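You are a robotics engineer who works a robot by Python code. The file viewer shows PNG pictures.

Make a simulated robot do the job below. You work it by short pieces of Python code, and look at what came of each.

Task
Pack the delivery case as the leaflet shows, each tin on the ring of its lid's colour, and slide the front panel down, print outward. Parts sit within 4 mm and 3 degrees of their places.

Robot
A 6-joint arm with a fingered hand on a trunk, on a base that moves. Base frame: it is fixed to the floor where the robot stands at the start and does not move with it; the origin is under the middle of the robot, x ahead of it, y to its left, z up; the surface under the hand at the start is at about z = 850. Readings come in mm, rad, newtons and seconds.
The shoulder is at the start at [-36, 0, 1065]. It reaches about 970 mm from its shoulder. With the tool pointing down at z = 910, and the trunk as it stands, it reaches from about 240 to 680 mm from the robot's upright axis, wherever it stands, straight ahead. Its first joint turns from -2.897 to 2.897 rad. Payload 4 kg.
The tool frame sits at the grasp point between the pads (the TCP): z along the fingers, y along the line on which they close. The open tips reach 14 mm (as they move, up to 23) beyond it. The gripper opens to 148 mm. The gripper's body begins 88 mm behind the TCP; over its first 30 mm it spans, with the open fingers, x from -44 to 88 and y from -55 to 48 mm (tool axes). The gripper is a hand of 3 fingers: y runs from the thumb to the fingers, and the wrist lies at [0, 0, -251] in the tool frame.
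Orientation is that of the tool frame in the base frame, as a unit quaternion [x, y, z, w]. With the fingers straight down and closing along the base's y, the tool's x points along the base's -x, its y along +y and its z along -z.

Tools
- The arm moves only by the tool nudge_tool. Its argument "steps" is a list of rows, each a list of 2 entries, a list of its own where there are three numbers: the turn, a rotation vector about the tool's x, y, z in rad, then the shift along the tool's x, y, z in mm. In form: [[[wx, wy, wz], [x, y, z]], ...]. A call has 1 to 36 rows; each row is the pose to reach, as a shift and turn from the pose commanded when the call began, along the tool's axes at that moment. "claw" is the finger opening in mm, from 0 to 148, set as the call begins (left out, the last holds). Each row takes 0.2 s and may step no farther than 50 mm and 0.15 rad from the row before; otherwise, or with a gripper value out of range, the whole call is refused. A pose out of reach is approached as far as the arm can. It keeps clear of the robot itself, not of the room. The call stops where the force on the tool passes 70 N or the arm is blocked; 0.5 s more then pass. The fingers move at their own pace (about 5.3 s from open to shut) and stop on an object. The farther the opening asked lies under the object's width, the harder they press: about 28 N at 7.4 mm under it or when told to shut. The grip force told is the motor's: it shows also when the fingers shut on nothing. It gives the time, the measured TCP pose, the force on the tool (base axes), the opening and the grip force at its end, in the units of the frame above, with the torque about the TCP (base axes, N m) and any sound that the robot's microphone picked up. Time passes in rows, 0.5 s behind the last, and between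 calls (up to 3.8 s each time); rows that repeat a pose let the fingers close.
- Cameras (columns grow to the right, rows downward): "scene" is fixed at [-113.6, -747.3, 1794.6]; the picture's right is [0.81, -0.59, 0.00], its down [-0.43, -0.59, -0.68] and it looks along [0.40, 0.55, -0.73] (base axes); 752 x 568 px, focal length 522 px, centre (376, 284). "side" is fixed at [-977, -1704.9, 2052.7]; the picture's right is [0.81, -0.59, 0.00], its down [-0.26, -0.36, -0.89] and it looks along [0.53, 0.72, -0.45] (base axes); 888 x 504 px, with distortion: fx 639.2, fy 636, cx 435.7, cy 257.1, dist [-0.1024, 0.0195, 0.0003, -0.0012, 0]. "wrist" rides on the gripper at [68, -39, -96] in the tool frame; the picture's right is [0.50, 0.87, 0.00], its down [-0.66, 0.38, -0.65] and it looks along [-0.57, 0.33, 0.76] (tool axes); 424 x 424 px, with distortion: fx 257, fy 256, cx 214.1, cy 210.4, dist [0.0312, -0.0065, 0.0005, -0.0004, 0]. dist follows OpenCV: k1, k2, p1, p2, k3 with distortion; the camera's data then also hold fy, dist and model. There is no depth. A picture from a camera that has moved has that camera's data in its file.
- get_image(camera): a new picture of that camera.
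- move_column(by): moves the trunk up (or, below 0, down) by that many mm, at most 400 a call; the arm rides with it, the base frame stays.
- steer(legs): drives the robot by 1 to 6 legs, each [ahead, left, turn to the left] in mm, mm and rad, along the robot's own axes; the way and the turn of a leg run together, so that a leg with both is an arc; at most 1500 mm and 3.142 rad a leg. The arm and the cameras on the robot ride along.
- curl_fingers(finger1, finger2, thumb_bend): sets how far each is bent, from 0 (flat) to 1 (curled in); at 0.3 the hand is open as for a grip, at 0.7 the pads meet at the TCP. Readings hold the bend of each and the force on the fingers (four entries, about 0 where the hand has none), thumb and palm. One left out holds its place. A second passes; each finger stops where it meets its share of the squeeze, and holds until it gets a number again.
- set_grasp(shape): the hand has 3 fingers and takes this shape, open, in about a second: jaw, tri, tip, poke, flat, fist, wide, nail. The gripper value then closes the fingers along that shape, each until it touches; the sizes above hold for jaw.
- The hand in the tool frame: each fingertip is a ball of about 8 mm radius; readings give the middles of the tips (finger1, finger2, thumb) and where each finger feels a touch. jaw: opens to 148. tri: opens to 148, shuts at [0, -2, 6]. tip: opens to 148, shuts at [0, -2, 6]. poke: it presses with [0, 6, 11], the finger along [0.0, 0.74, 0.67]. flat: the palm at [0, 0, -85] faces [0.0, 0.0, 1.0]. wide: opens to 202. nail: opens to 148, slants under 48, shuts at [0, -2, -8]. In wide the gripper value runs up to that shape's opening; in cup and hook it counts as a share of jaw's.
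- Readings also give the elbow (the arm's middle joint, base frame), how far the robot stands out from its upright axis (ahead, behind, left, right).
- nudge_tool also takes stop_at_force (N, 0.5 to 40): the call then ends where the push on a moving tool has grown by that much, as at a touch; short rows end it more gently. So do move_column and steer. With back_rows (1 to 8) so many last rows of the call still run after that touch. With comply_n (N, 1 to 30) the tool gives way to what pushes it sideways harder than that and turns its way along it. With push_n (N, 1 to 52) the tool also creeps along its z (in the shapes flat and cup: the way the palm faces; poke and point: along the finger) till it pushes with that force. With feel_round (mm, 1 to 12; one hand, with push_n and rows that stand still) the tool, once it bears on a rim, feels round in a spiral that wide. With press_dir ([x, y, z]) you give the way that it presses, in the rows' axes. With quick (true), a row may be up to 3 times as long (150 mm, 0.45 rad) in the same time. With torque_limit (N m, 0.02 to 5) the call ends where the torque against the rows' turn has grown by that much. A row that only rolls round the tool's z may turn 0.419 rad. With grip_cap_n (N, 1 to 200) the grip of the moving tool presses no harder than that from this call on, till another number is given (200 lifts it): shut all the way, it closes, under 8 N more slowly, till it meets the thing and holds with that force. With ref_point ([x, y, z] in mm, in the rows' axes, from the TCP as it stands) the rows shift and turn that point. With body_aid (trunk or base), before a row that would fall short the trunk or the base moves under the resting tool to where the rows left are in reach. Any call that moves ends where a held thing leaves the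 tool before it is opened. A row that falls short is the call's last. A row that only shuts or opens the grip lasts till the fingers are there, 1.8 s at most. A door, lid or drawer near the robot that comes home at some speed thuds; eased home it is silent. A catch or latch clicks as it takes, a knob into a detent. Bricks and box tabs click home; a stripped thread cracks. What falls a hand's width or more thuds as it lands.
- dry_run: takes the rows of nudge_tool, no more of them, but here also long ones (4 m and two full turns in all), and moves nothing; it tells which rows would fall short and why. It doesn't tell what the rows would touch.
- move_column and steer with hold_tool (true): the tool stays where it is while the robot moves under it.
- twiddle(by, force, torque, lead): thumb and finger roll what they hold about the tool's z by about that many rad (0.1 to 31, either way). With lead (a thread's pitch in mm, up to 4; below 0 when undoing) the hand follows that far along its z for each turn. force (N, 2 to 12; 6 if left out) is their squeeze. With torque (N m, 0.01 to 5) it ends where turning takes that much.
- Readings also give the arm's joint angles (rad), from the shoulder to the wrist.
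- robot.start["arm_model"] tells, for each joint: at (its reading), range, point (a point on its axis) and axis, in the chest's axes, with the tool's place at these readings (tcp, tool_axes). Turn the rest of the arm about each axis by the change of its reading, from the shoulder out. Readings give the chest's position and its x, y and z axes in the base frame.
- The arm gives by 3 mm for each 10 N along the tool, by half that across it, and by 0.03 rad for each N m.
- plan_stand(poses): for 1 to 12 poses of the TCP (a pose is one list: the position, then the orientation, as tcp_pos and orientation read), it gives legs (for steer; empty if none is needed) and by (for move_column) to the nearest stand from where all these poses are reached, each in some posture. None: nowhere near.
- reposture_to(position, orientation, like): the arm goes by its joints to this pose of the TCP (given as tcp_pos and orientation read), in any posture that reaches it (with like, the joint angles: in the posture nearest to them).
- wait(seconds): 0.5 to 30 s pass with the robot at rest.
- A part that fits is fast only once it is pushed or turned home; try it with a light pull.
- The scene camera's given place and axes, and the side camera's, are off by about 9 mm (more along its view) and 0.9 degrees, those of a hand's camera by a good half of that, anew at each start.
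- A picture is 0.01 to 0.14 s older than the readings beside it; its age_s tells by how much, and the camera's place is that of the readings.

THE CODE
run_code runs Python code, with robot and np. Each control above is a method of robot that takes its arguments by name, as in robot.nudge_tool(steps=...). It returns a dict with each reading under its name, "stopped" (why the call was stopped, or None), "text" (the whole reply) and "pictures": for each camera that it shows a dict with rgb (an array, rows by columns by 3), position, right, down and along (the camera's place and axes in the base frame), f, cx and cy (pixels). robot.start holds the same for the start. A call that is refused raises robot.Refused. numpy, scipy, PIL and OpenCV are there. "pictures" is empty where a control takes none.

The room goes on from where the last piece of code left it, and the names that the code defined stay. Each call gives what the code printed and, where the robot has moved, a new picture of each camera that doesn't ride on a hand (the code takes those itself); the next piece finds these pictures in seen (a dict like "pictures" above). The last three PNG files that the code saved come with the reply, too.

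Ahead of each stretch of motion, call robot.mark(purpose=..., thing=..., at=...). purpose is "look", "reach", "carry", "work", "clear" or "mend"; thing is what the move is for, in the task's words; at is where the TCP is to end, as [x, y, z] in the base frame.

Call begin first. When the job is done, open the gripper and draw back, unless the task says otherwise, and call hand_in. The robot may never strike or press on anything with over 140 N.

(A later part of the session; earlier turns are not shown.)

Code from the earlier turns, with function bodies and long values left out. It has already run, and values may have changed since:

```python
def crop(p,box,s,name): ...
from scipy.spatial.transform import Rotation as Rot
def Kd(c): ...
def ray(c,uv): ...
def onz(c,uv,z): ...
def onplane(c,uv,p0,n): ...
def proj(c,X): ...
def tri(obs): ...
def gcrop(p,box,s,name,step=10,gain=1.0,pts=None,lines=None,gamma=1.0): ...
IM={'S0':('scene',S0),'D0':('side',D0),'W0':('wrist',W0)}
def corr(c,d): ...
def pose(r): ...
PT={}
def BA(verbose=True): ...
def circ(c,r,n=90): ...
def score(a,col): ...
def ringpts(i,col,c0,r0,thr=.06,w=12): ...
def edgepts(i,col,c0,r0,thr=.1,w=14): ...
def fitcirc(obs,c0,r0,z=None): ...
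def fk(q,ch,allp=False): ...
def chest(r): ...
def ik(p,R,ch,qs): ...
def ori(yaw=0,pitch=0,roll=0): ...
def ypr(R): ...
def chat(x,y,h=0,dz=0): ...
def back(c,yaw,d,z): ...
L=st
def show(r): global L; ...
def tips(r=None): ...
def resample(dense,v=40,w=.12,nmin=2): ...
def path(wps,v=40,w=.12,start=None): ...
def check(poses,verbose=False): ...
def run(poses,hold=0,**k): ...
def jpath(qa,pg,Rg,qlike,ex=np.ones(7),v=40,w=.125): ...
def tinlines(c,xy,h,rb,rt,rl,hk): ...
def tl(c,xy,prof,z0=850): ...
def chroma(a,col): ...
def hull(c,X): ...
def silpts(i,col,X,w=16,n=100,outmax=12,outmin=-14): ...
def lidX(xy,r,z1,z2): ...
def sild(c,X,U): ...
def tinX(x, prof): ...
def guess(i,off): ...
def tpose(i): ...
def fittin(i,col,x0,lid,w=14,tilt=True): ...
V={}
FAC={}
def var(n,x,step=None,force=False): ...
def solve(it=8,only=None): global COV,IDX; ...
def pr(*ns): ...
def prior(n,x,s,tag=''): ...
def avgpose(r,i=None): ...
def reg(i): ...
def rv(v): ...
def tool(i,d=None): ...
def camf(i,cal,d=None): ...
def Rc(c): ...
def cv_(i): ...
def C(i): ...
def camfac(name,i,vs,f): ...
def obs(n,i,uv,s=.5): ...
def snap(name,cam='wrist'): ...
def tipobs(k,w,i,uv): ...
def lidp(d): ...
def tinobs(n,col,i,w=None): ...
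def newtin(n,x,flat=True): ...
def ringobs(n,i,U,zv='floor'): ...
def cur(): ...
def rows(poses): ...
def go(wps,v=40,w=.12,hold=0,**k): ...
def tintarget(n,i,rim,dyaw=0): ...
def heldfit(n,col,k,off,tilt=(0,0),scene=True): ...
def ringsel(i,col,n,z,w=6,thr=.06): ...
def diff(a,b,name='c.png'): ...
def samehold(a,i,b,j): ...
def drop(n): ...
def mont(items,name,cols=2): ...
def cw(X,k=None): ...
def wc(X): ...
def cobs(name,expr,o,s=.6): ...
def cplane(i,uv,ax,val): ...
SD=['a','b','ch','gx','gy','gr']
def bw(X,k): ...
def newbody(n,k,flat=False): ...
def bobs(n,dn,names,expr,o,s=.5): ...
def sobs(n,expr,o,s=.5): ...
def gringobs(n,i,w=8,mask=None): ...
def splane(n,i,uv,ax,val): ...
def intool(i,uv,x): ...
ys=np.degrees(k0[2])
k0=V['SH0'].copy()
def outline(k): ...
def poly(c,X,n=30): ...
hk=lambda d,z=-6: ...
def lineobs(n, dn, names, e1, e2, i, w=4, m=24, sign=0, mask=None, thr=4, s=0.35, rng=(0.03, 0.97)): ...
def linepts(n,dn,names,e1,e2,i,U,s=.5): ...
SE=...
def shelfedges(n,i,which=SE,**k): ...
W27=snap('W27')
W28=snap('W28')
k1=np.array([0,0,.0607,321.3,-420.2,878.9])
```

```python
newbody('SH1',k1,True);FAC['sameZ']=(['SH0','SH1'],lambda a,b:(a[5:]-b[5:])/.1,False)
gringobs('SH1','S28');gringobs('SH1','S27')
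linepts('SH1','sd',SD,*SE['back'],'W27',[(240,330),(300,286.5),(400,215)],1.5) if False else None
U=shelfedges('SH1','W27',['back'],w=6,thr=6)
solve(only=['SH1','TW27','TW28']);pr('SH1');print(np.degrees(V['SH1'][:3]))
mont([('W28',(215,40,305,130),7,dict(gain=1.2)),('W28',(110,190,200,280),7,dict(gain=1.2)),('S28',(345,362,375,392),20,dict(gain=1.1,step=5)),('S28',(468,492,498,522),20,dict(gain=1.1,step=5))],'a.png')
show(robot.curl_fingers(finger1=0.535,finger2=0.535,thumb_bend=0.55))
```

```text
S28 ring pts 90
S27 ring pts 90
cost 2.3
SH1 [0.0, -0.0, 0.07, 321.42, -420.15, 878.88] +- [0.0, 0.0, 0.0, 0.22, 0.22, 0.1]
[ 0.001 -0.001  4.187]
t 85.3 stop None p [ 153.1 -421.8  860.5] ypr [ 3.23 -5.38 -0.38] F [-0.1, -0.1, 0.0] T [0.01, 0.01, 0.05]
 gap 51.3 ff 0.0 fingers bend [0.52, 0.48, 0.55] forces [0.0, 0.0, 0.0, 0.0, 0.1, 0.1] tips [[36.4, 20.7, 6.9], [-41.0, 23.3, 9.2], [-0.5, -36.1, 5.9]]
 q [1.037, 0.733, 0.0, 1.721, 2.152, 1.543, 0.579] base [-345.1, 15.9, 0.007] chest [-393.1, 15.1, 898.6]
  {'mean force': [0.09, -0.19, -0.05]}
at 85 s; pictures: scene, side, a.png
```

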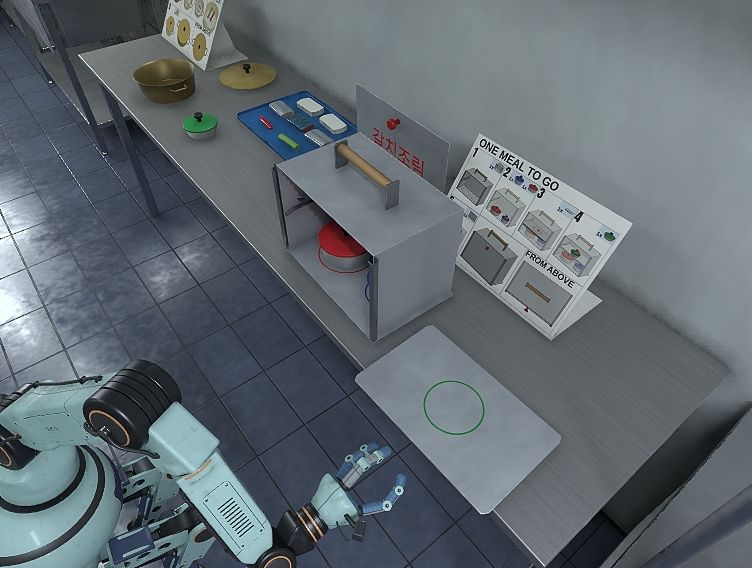

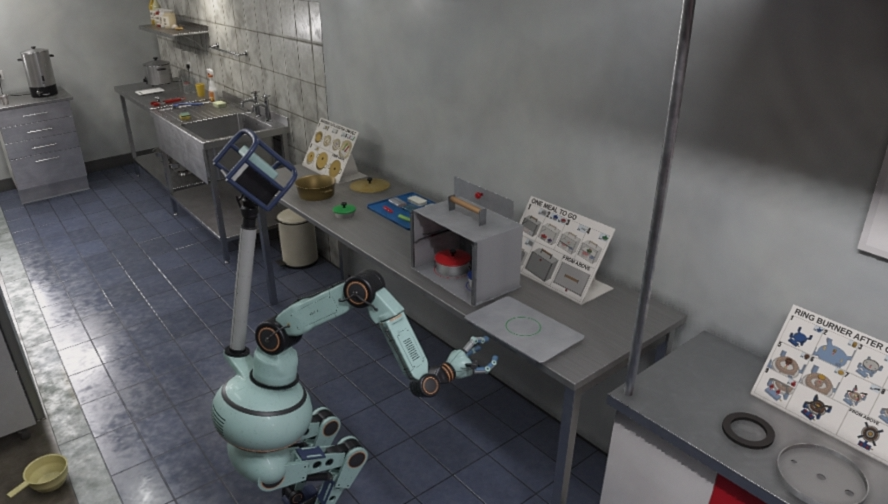

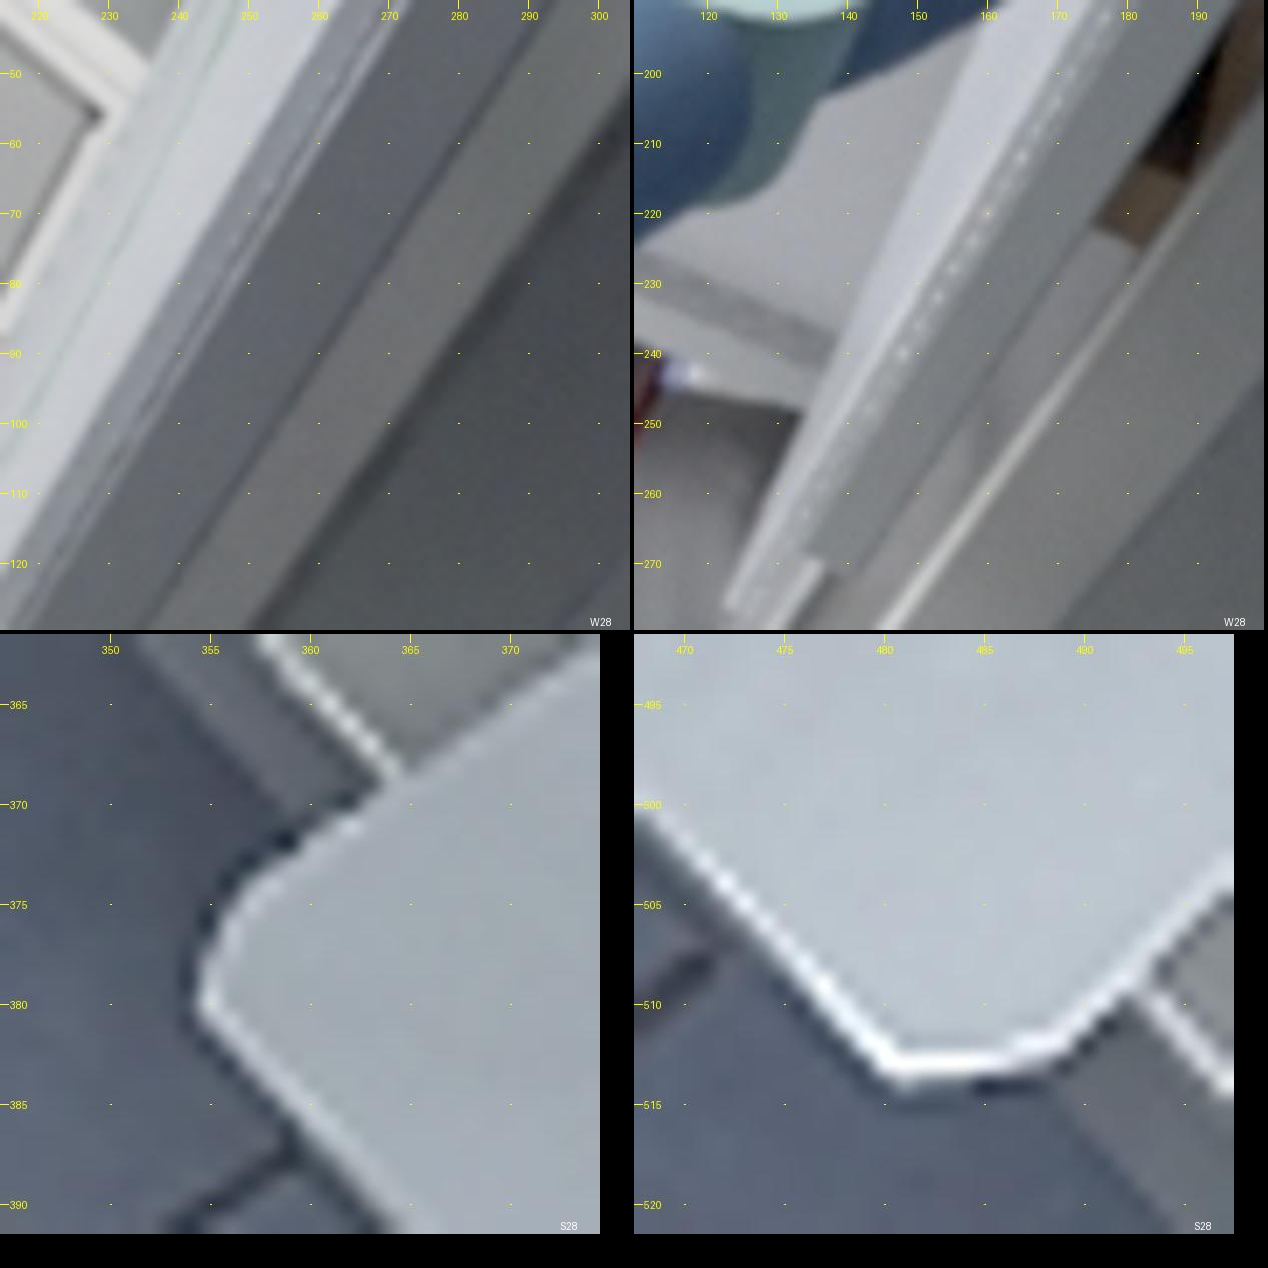

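```python
sobs('SH1','(-a,b-ch,0)',{'S28':(354.5,379.6),'W28':(122,276)})
sobs('SH1','(-a+ch,b,0)',{'S28':(356.7,374.2)})
sobs('SH1','(-a,-b+ch,0)',{'S28':(480.2,513.3)})
sobs('SH1','(-a+ch,-b,0)',{'S28':(488.6,512.2)})
linepts('SH1','sd',SD,*SE['front'],'W28',[(257,50),(227,100),(166.3,200),(137.3,250)],.7)
solve(only=['SH1','TW27','TW28']);pr('SH1','TW28');print(np.degrees(V['SH1'][:3]))
a_=V['sd'][0];zt_=850-V['SH1'][5]
print('plate bottom',[splane('SH1','W28',u,0,-a_) for u in[(264.5,50),(233,100),(171,200)]])
print('lip bottom',[splane('SH1','W28',u,0,-a_) for u in[(288,50),(254.5,100),(174.5,221),(139,272.5)]])
print('slat',[splane('SH1','W28',u,2,zt_) for u in[(181.5,224.5),(188,214.5)]])
print('table edge',[splane('SH1','W28',u,2,zt_) for u in[(150,270),(178,230),(272,100)]],[splane('SH1','W22',u,2,zt_) for u in[(256,316),(300,258),(420,107)]])
print('apron',[splane('SH1','W28',u,0,-74) for u in[(200,243),(300,122.5)]])
```

```text
cost 13.4
SH1 [0.0, 0.0, 0.07, 321.44, -420.13, 878.89] +- [0.0, 0.0, 0.0, 0.2, 0.2, 0.1]
TW28 [-0.0, 0.0, -0.0, 0.33, -0.23, -0.63] +- [0.0, 0.0, 0.0, 0.51, 0.64, 0.25]
[0.018 0.009 4.199]
plate bottom [array([-110. ,  -53.8,   -3.5]), array([-110. ,  -25.3,   -2.9]), array([-110. ,   59.5,   -2.2])]
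lip bottom [array([-110. ,  -59.8,  -13.7]), array([-110. ,  -31.7,  -13.4]), array([-110. ,   77. ,  -13.3]), array([-110. ,  156.2,  -12.2])]
slat [array([-69.4, 112.4, -28.9]), array([-67.8,  98.2, -28.9])]
table edge [array([-69.8, 198.9, -28.9]), array([-70.6, 120.2, -28.9]), array([-80.4, -32.5, -28.9])] [array([-72.2,  91.1, -28.9]), array([-72.5,  26.4, -28.9]), array([-75.3, -96.8, -28.9])]
apron [array([-74. , 120.4, -55.6]), array([-74. , -29.8, -57.3])]
at 85 s; pictures: none, as the robot has not moved
```

```python
k1=V['SH1'].copy();k1[:2]=0;ys=np.degrees(k1[2]);Rg=ori(ys,-30)
mid=np.array([0,19,5.]);gp=lambda d,z,y=0:(bw([d,y,z],k1)-Rg@mid,Rg)
go([gp(-124,-34)],v=25,w=.1,grip_cap_n=16)
def insh(X,k): return np.round((np.array(X)-k[3:])@rv(k[:3]),1)
W29=snap('W29');print(insh(tips(),k1))
gcrop(W29,(0,0,424,424),3,'a.png',20,1.2,gamma=.8,lines=poly(C('W29'),outline(k1)),pts=proj(C('W29'),tips()))
```

```text
rows 7 ikerr 0.0 qmin [0.918 0.751 0.    1.45  2.172 1.568 0.55 ] qmax [1.03  1.007 0.    1.709 2.456 1.861 0.572]
t 87.0 stop None p [ 183.  -430.2  857.3] ypr [  4.5  -29.75  -0.19] F [0.2, -0.3, -0.1] T [0.01, -0.01, 0.01]
 gap 49.7 ff 0.1 fingers bend [0.53, 0.53, 0.55] forces [0.1, 0.1, 0.0, 0.0, 0.0, 0.0] tips [[35.2, 20.2, 6.1], [-33.3, 18.5, 6.7], [0.4, -34.8, 6.3]]
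 q [0.922, 1.007, 0.0, 1.45, 2.449, 1.861, 0.564] base [-345.1, 15.9, 0.007] chest [-392.9, 14.9, 898.5]
  {"joints allow a turn about the tool's z of": [2.443, -3.491]}
[[-123.4  -35.1  -36. ]
 [-123.9   33.4  -34.4]
 [-150.6   -0.3   11.7]]
at 87 s; pictures: scene, side, a.png
```

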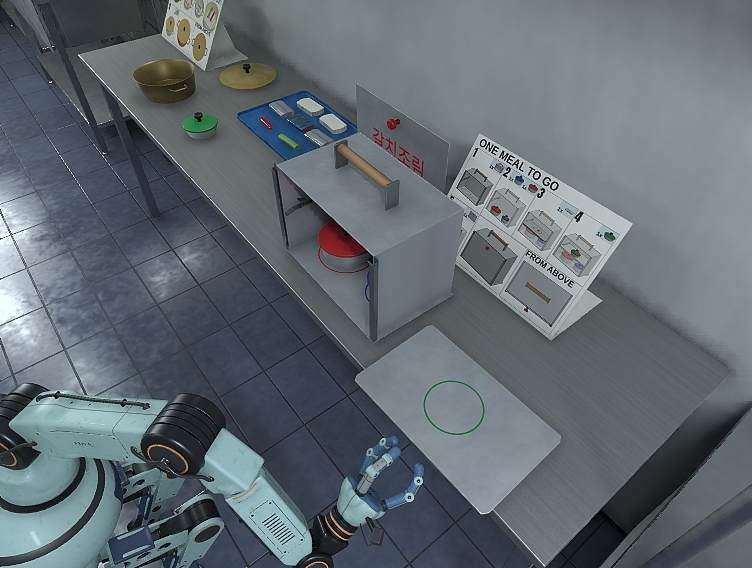

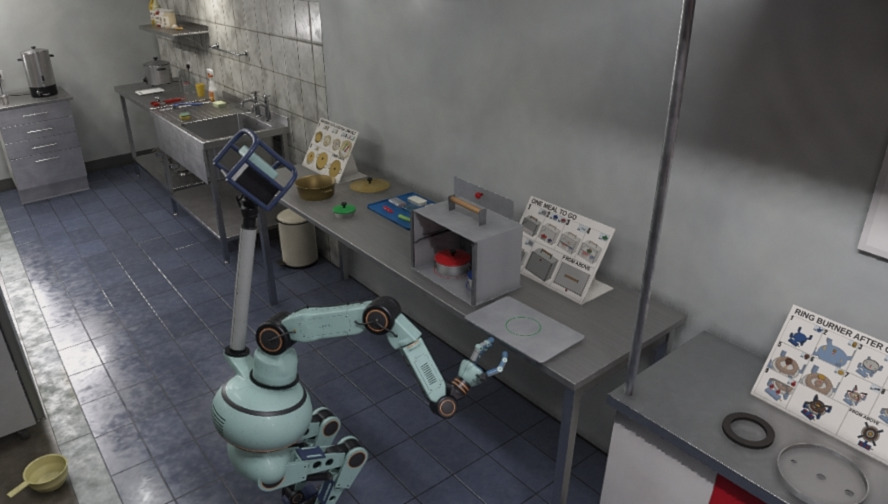

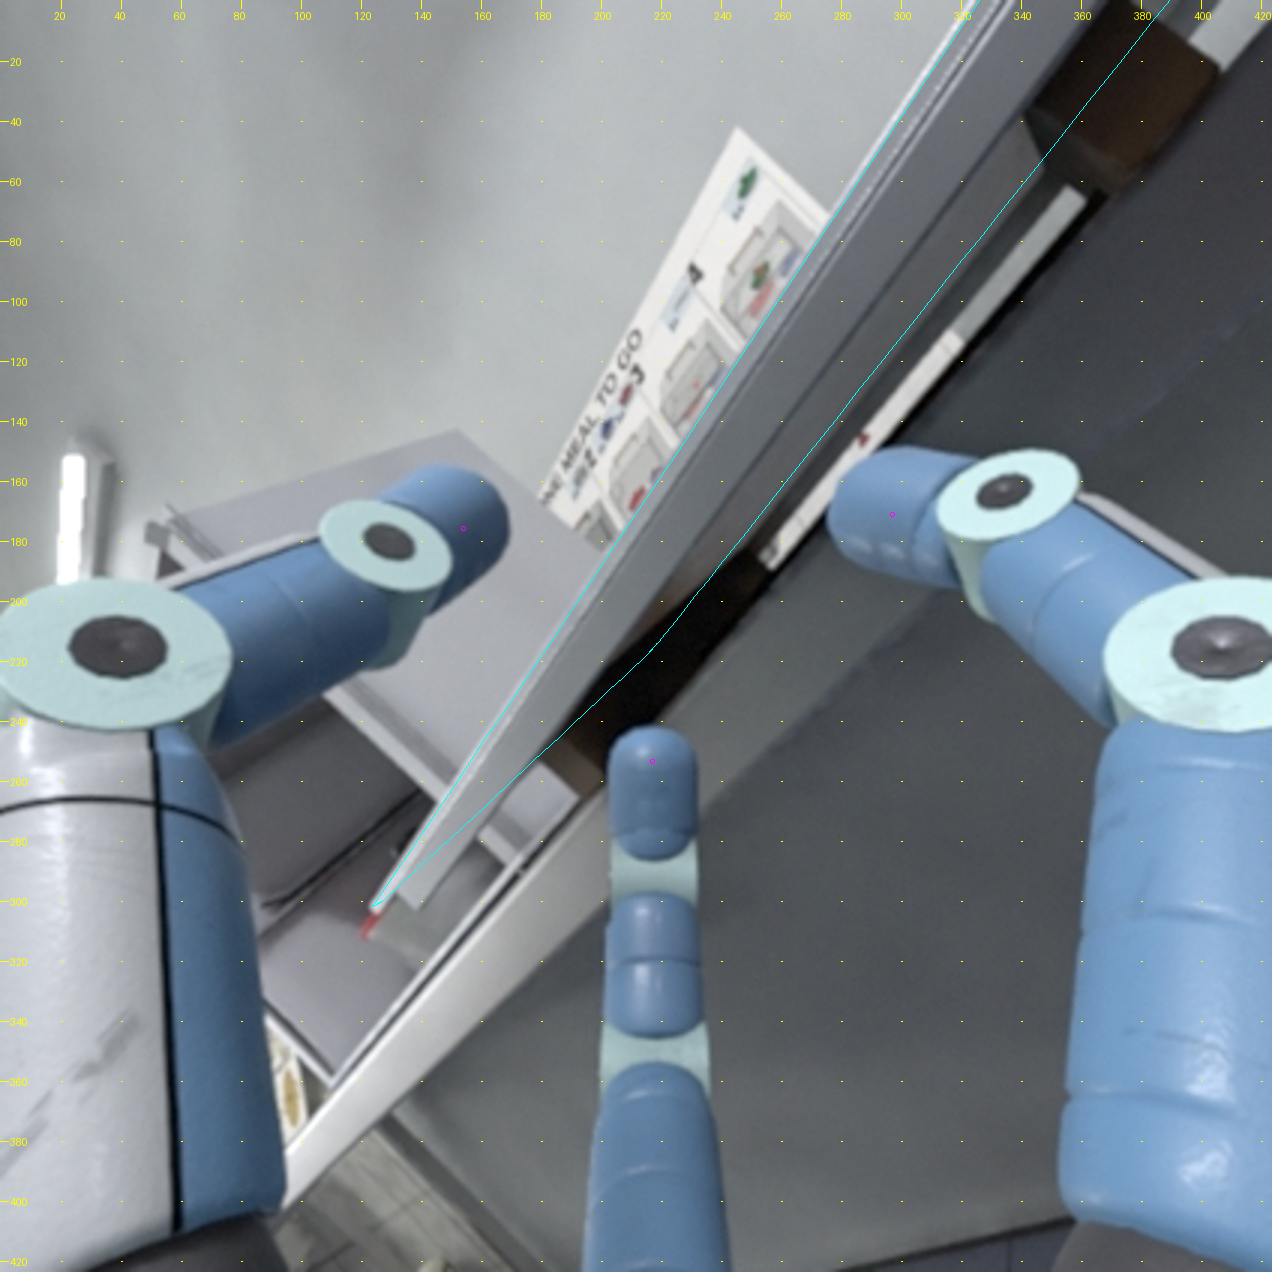

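```python
show(robot.curl_fingers(finger1=0.6,finger2=0.6))
mid=np.mean(L['fingertips'][:2],0);mid[0]=0;print(mid)
ps=path([gp(-104,-28),gp(-88,-19),gp(-77,-13)],v=8,w=.1,start=cur());run(ps,stop_at_force=5)
W30=snap('W30');print(insh(tips(),k1))
gcrop(W30,(0,0,424,424),3,'a.png',20,1.2,gamma=.8,lines=poly(C('W30'),outline(k1)),pts=proj(C('W30'),tips()))
```

```text
t 88.1 stop None p [ 182.8 -430.1  857.6] ypr [  4.19 -30.06   0.3 ] F [-0.4, 0.5, -0.7] T [-0.01, 0.02, -0.01]
 gap 39.0 ff 0.1 fingers bend [0.6, 0.6, 0.55] forces [0.0, 0.0, 0.0, 0.0, 0.0, 0.0] tips [[24.4, 13.6, 6.3], [-23.3, 12.7, 6.0], [0.4, -34.8, 6.3]]
 q [0.918, 1.009, 0.0, 1.45, 2.456, 1.864, 0.569] base [-345.1, 15.9, 0.007] chest [-393.1, 15.1, 898.6]
  {'mean force': [-0.1, 0.07, 0.01]}
[ 0.   13.15  6.15]
t 90.8 stop None p [ 233.1 -428.2  874.8] ypr [  4.03 -29.8   -0.01] F [-0.5, -0.5, 0.4] T [0.01, -0.04, 0.01]
 gap 38.9 ff 0.0 fingers bend [0.6, 0.6, 0.55] forces [0.0, 0.0, 0.0, 0.1, 0.1, 0.0] tips [[22.4, 12.6, 5.1], [-23.3, 12.7, 6.0], [0.4, -34.8, 6.3]]
 q [0.859, 1.011, 0.0, 1.335, 2.51, 1.747, 0.602] base [-345.1, 15.9, 0.007] chest [-393.0, 15.1, 898.6]
  {"joints allow a turn about the tool's z of": [2.269, -3.491]}
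[[ -78.1  -24.   -12.5]
 [ -77.1   21.7  -12.1]
 [-100.5   -1.9   29.2]]
at 91 s; pictures: scene, side, a.png
```

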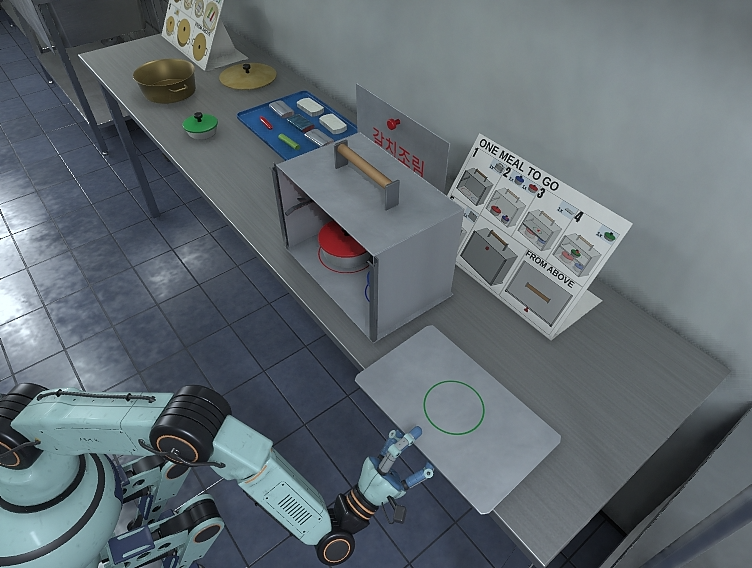

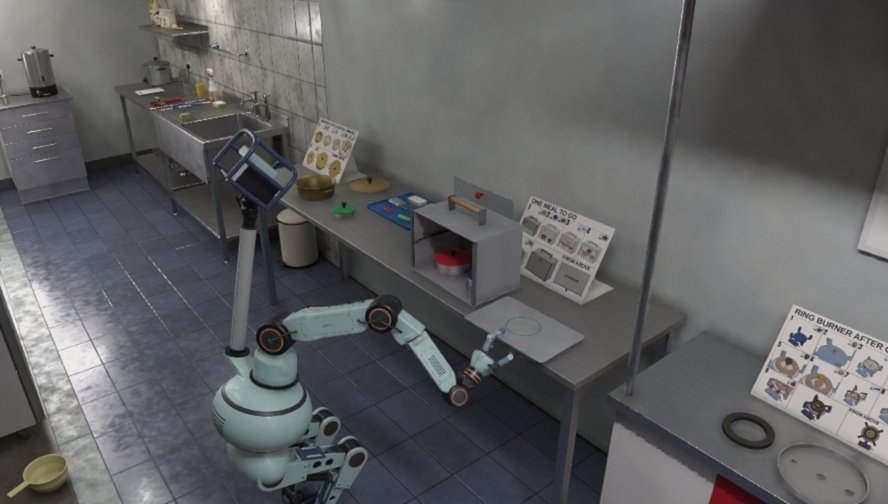

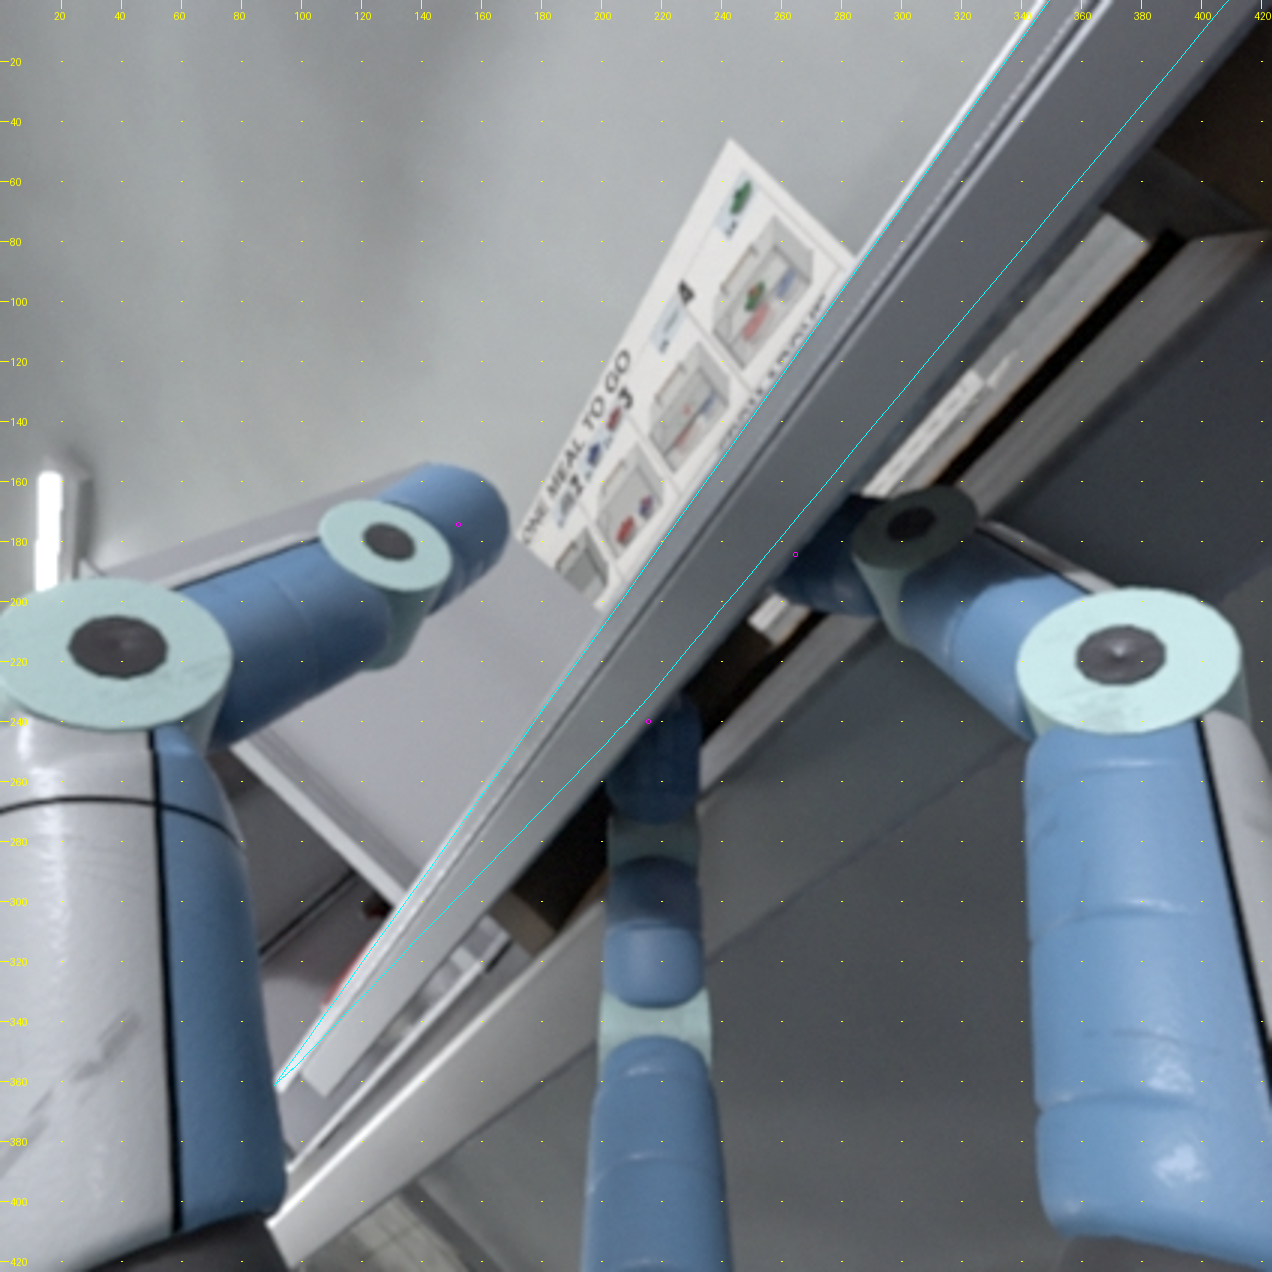

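```python
show(robot.curl_fingers(thumb_bend=0.73))
W31=snap('W31');snap('S31','scene');print(insh(tips(),k1))
def touch():
    p,R=cur();return [None if t is None else p+R@t for t in L.get('touch',[None]*3)]
print([None if t is None else insh(t,k1) for t in touch()])
gcrop(W31,(0,0,424,424),3,'a.png',20,1.2,gamma=.8,lines=poly(C('W31'),outline(k1)),pts=proj(C('W31'),tips()))
```

```text
t 92.0 stop None p [ 233.1 -428.6  876.8] ypr [  4.15 -29.97  -0.22] F [-2.1, 0.1, 4.1] T [-0.04, 0.1, 0.0]
 gap 17.1 ff 3.5 fingers bend [0.6, 0.6, 0.69] forces [0.7, 0.9, 0.1, 0.1, 5.2, 0.0] tips [[22.8, 13.9, 5.5], [-23.3, 12.7, 6.0], [-0.4, -9.2, 5.3]]
 q [0.859, 1.009, 0.0, 1.335, 2.51, 1.747, 0.6] base [-345.1, 15.9, 0.007] chest [-393.4, 15.2, 898.6]
  {'mean force': [0.0, -0.15, 0.38], 'touch': [[23.6, 8.4, 15.4], [-25.1, 9.6, 15.6], [0.5, -2.1, 1.4]]}
[[-77.1 -24.8 -11.3]
 [-77.1  21.3 -10.2]
 [-88.7  -1.5   8.5]]
[array([-71.5, -25. ,  -1.8]), array([-70.6,  23.7,  -2.8]), array([-88.8,  -1.8,   0.3])]
at 92 s; pictures: scene, side, a.png
```

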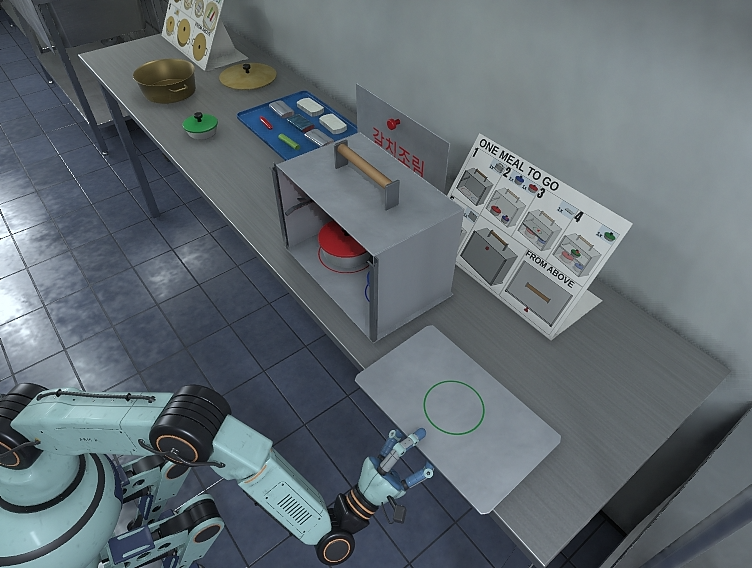

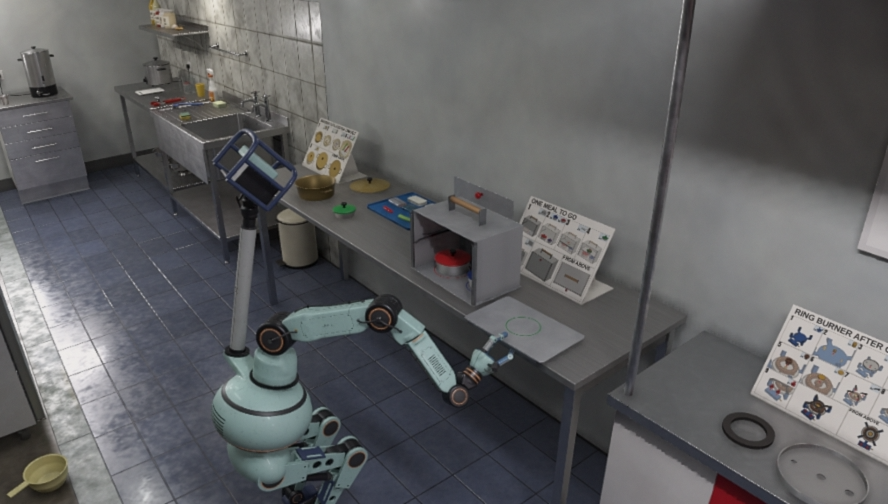

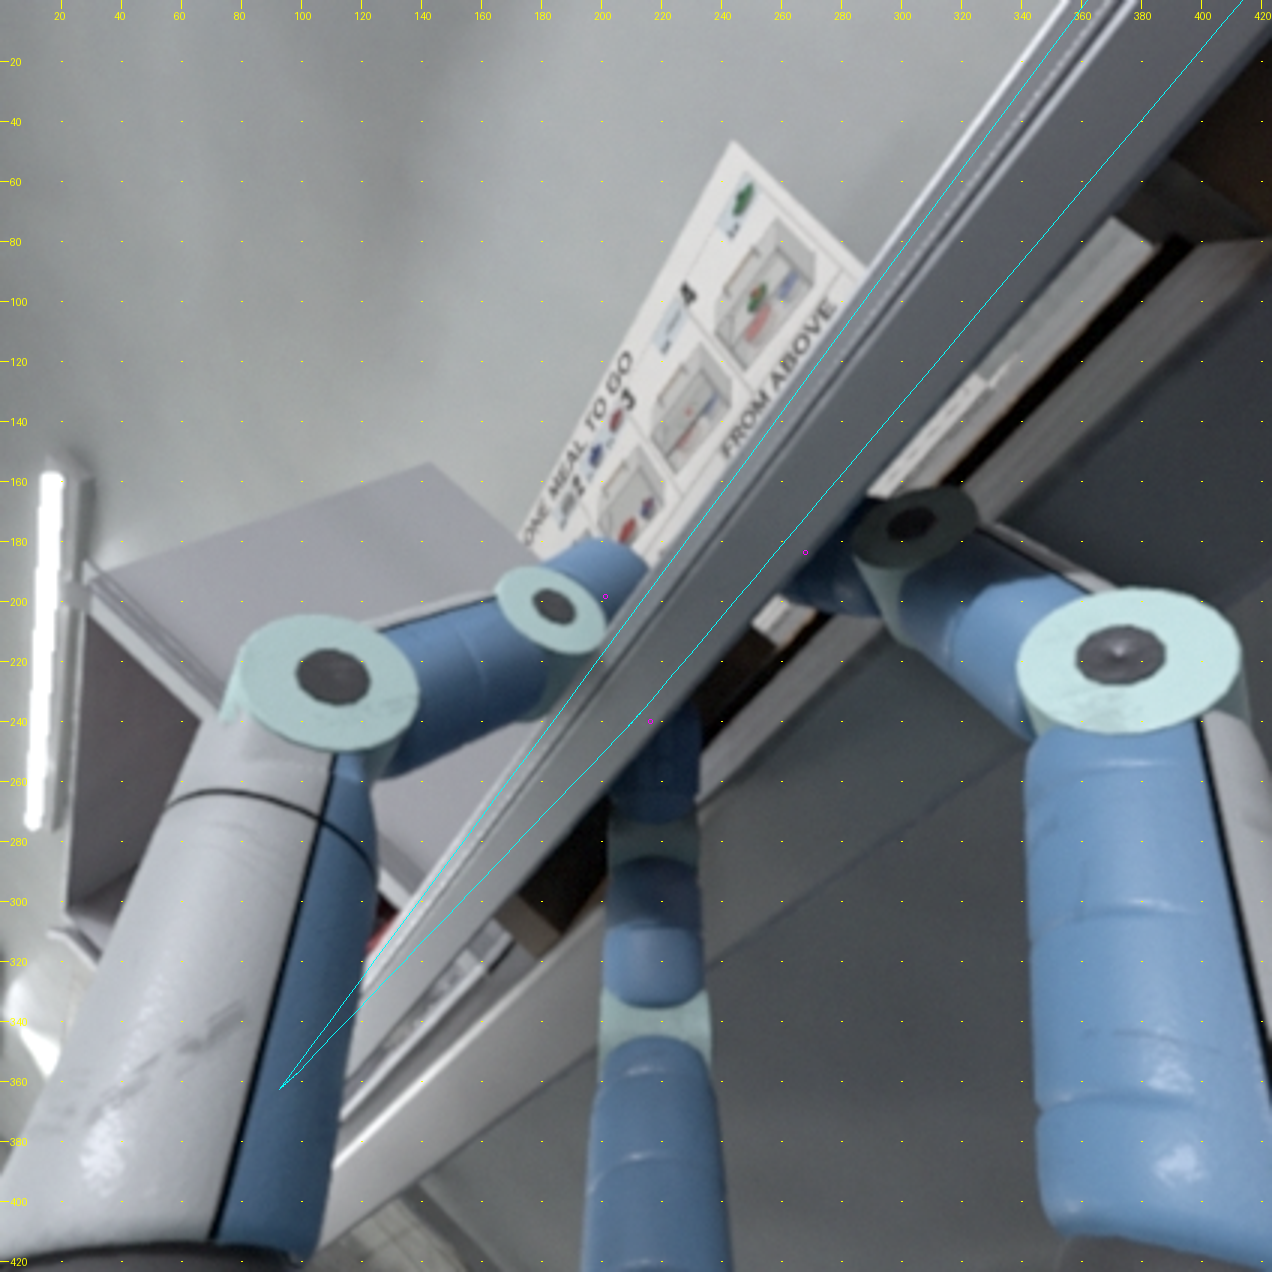

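```python
robot.mark(purpose='carry',thing='shelf',at=[331,6,979])
p,R=cur()
run([(p+[0,0,d],ori(ys,-30-d*.12)) for d in (0,0,1,3,6,10,14,18,20,20,20)])
W32=snap('W32');snap('S32','scene');snap('D32','side')
print([None if t is None else insh(t,k1) for t in touch()])
def carried(k,i,j):
    p,R=tool(i);q,Q=tool(j);M=Q@R.T;return np.r_[Rot.from_matrix(M@rv(k[:3])).as_rotvec(),q+M@(k[3:]-p)]
k2=carried(k1,'W31','W32')
gcrop(W32,(0,0,424,424),3,'a.png',20,1.2,gamma=.8,lines=poly(C('W32'),outline(k2)),pts=proj(C('W32'),tips()))
gcrop(IM['S32'][1],(330,290,600,540),4,'b.png',10,1.2,lines=poly(C('S32'),outline(k2)))
gcrop(IM['D32'][1],(455,280,600,375),8,'c.png',10,1.2,lines=poly(C('D32'),outline(k2)))
```

```text
t 94.4 stop None p [ 233.4 -427.5  895.1] ypr [  4.14 -32.3    0.11] F [0.6, -0.6, -4.1] T [-0.05, 0.26, 0.01]
 gap 15.9 ff 11.6 fingers bend [0.59, 0.59, 0.71] forces [6.3, 6.6, 0.0, 0.1, 10.0, 0.0] tips [[22.9, 14.9, 7.5], [-23.3, 14.8, 6.3], [0.1, -5.7, 5.2]]
 q [0.853, 0.993, 0.0, 1.33, 2.539, 1.759, 0.618] base [-345.1, 15.9, 0.007] chest [-392.9, 14.9, 898.6]
  {'mean force': [0.14, 0.09, -3.14], 'touch': [[24.4, 11.4, 16.1], [-25.6, 10.1, 14.7], [-0.6, -0.9, 1.6]], "joints allow a turn about the tool's z of": [2.269, -3.491]}
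[array([-67.9, -25.5,  14.9]), array([-69.7,  24.5,  15.3]), array([-86.7,  -0.5,  17.6])]
at 94 s; pictures: scene, side, a.png, b.png, c.png
```

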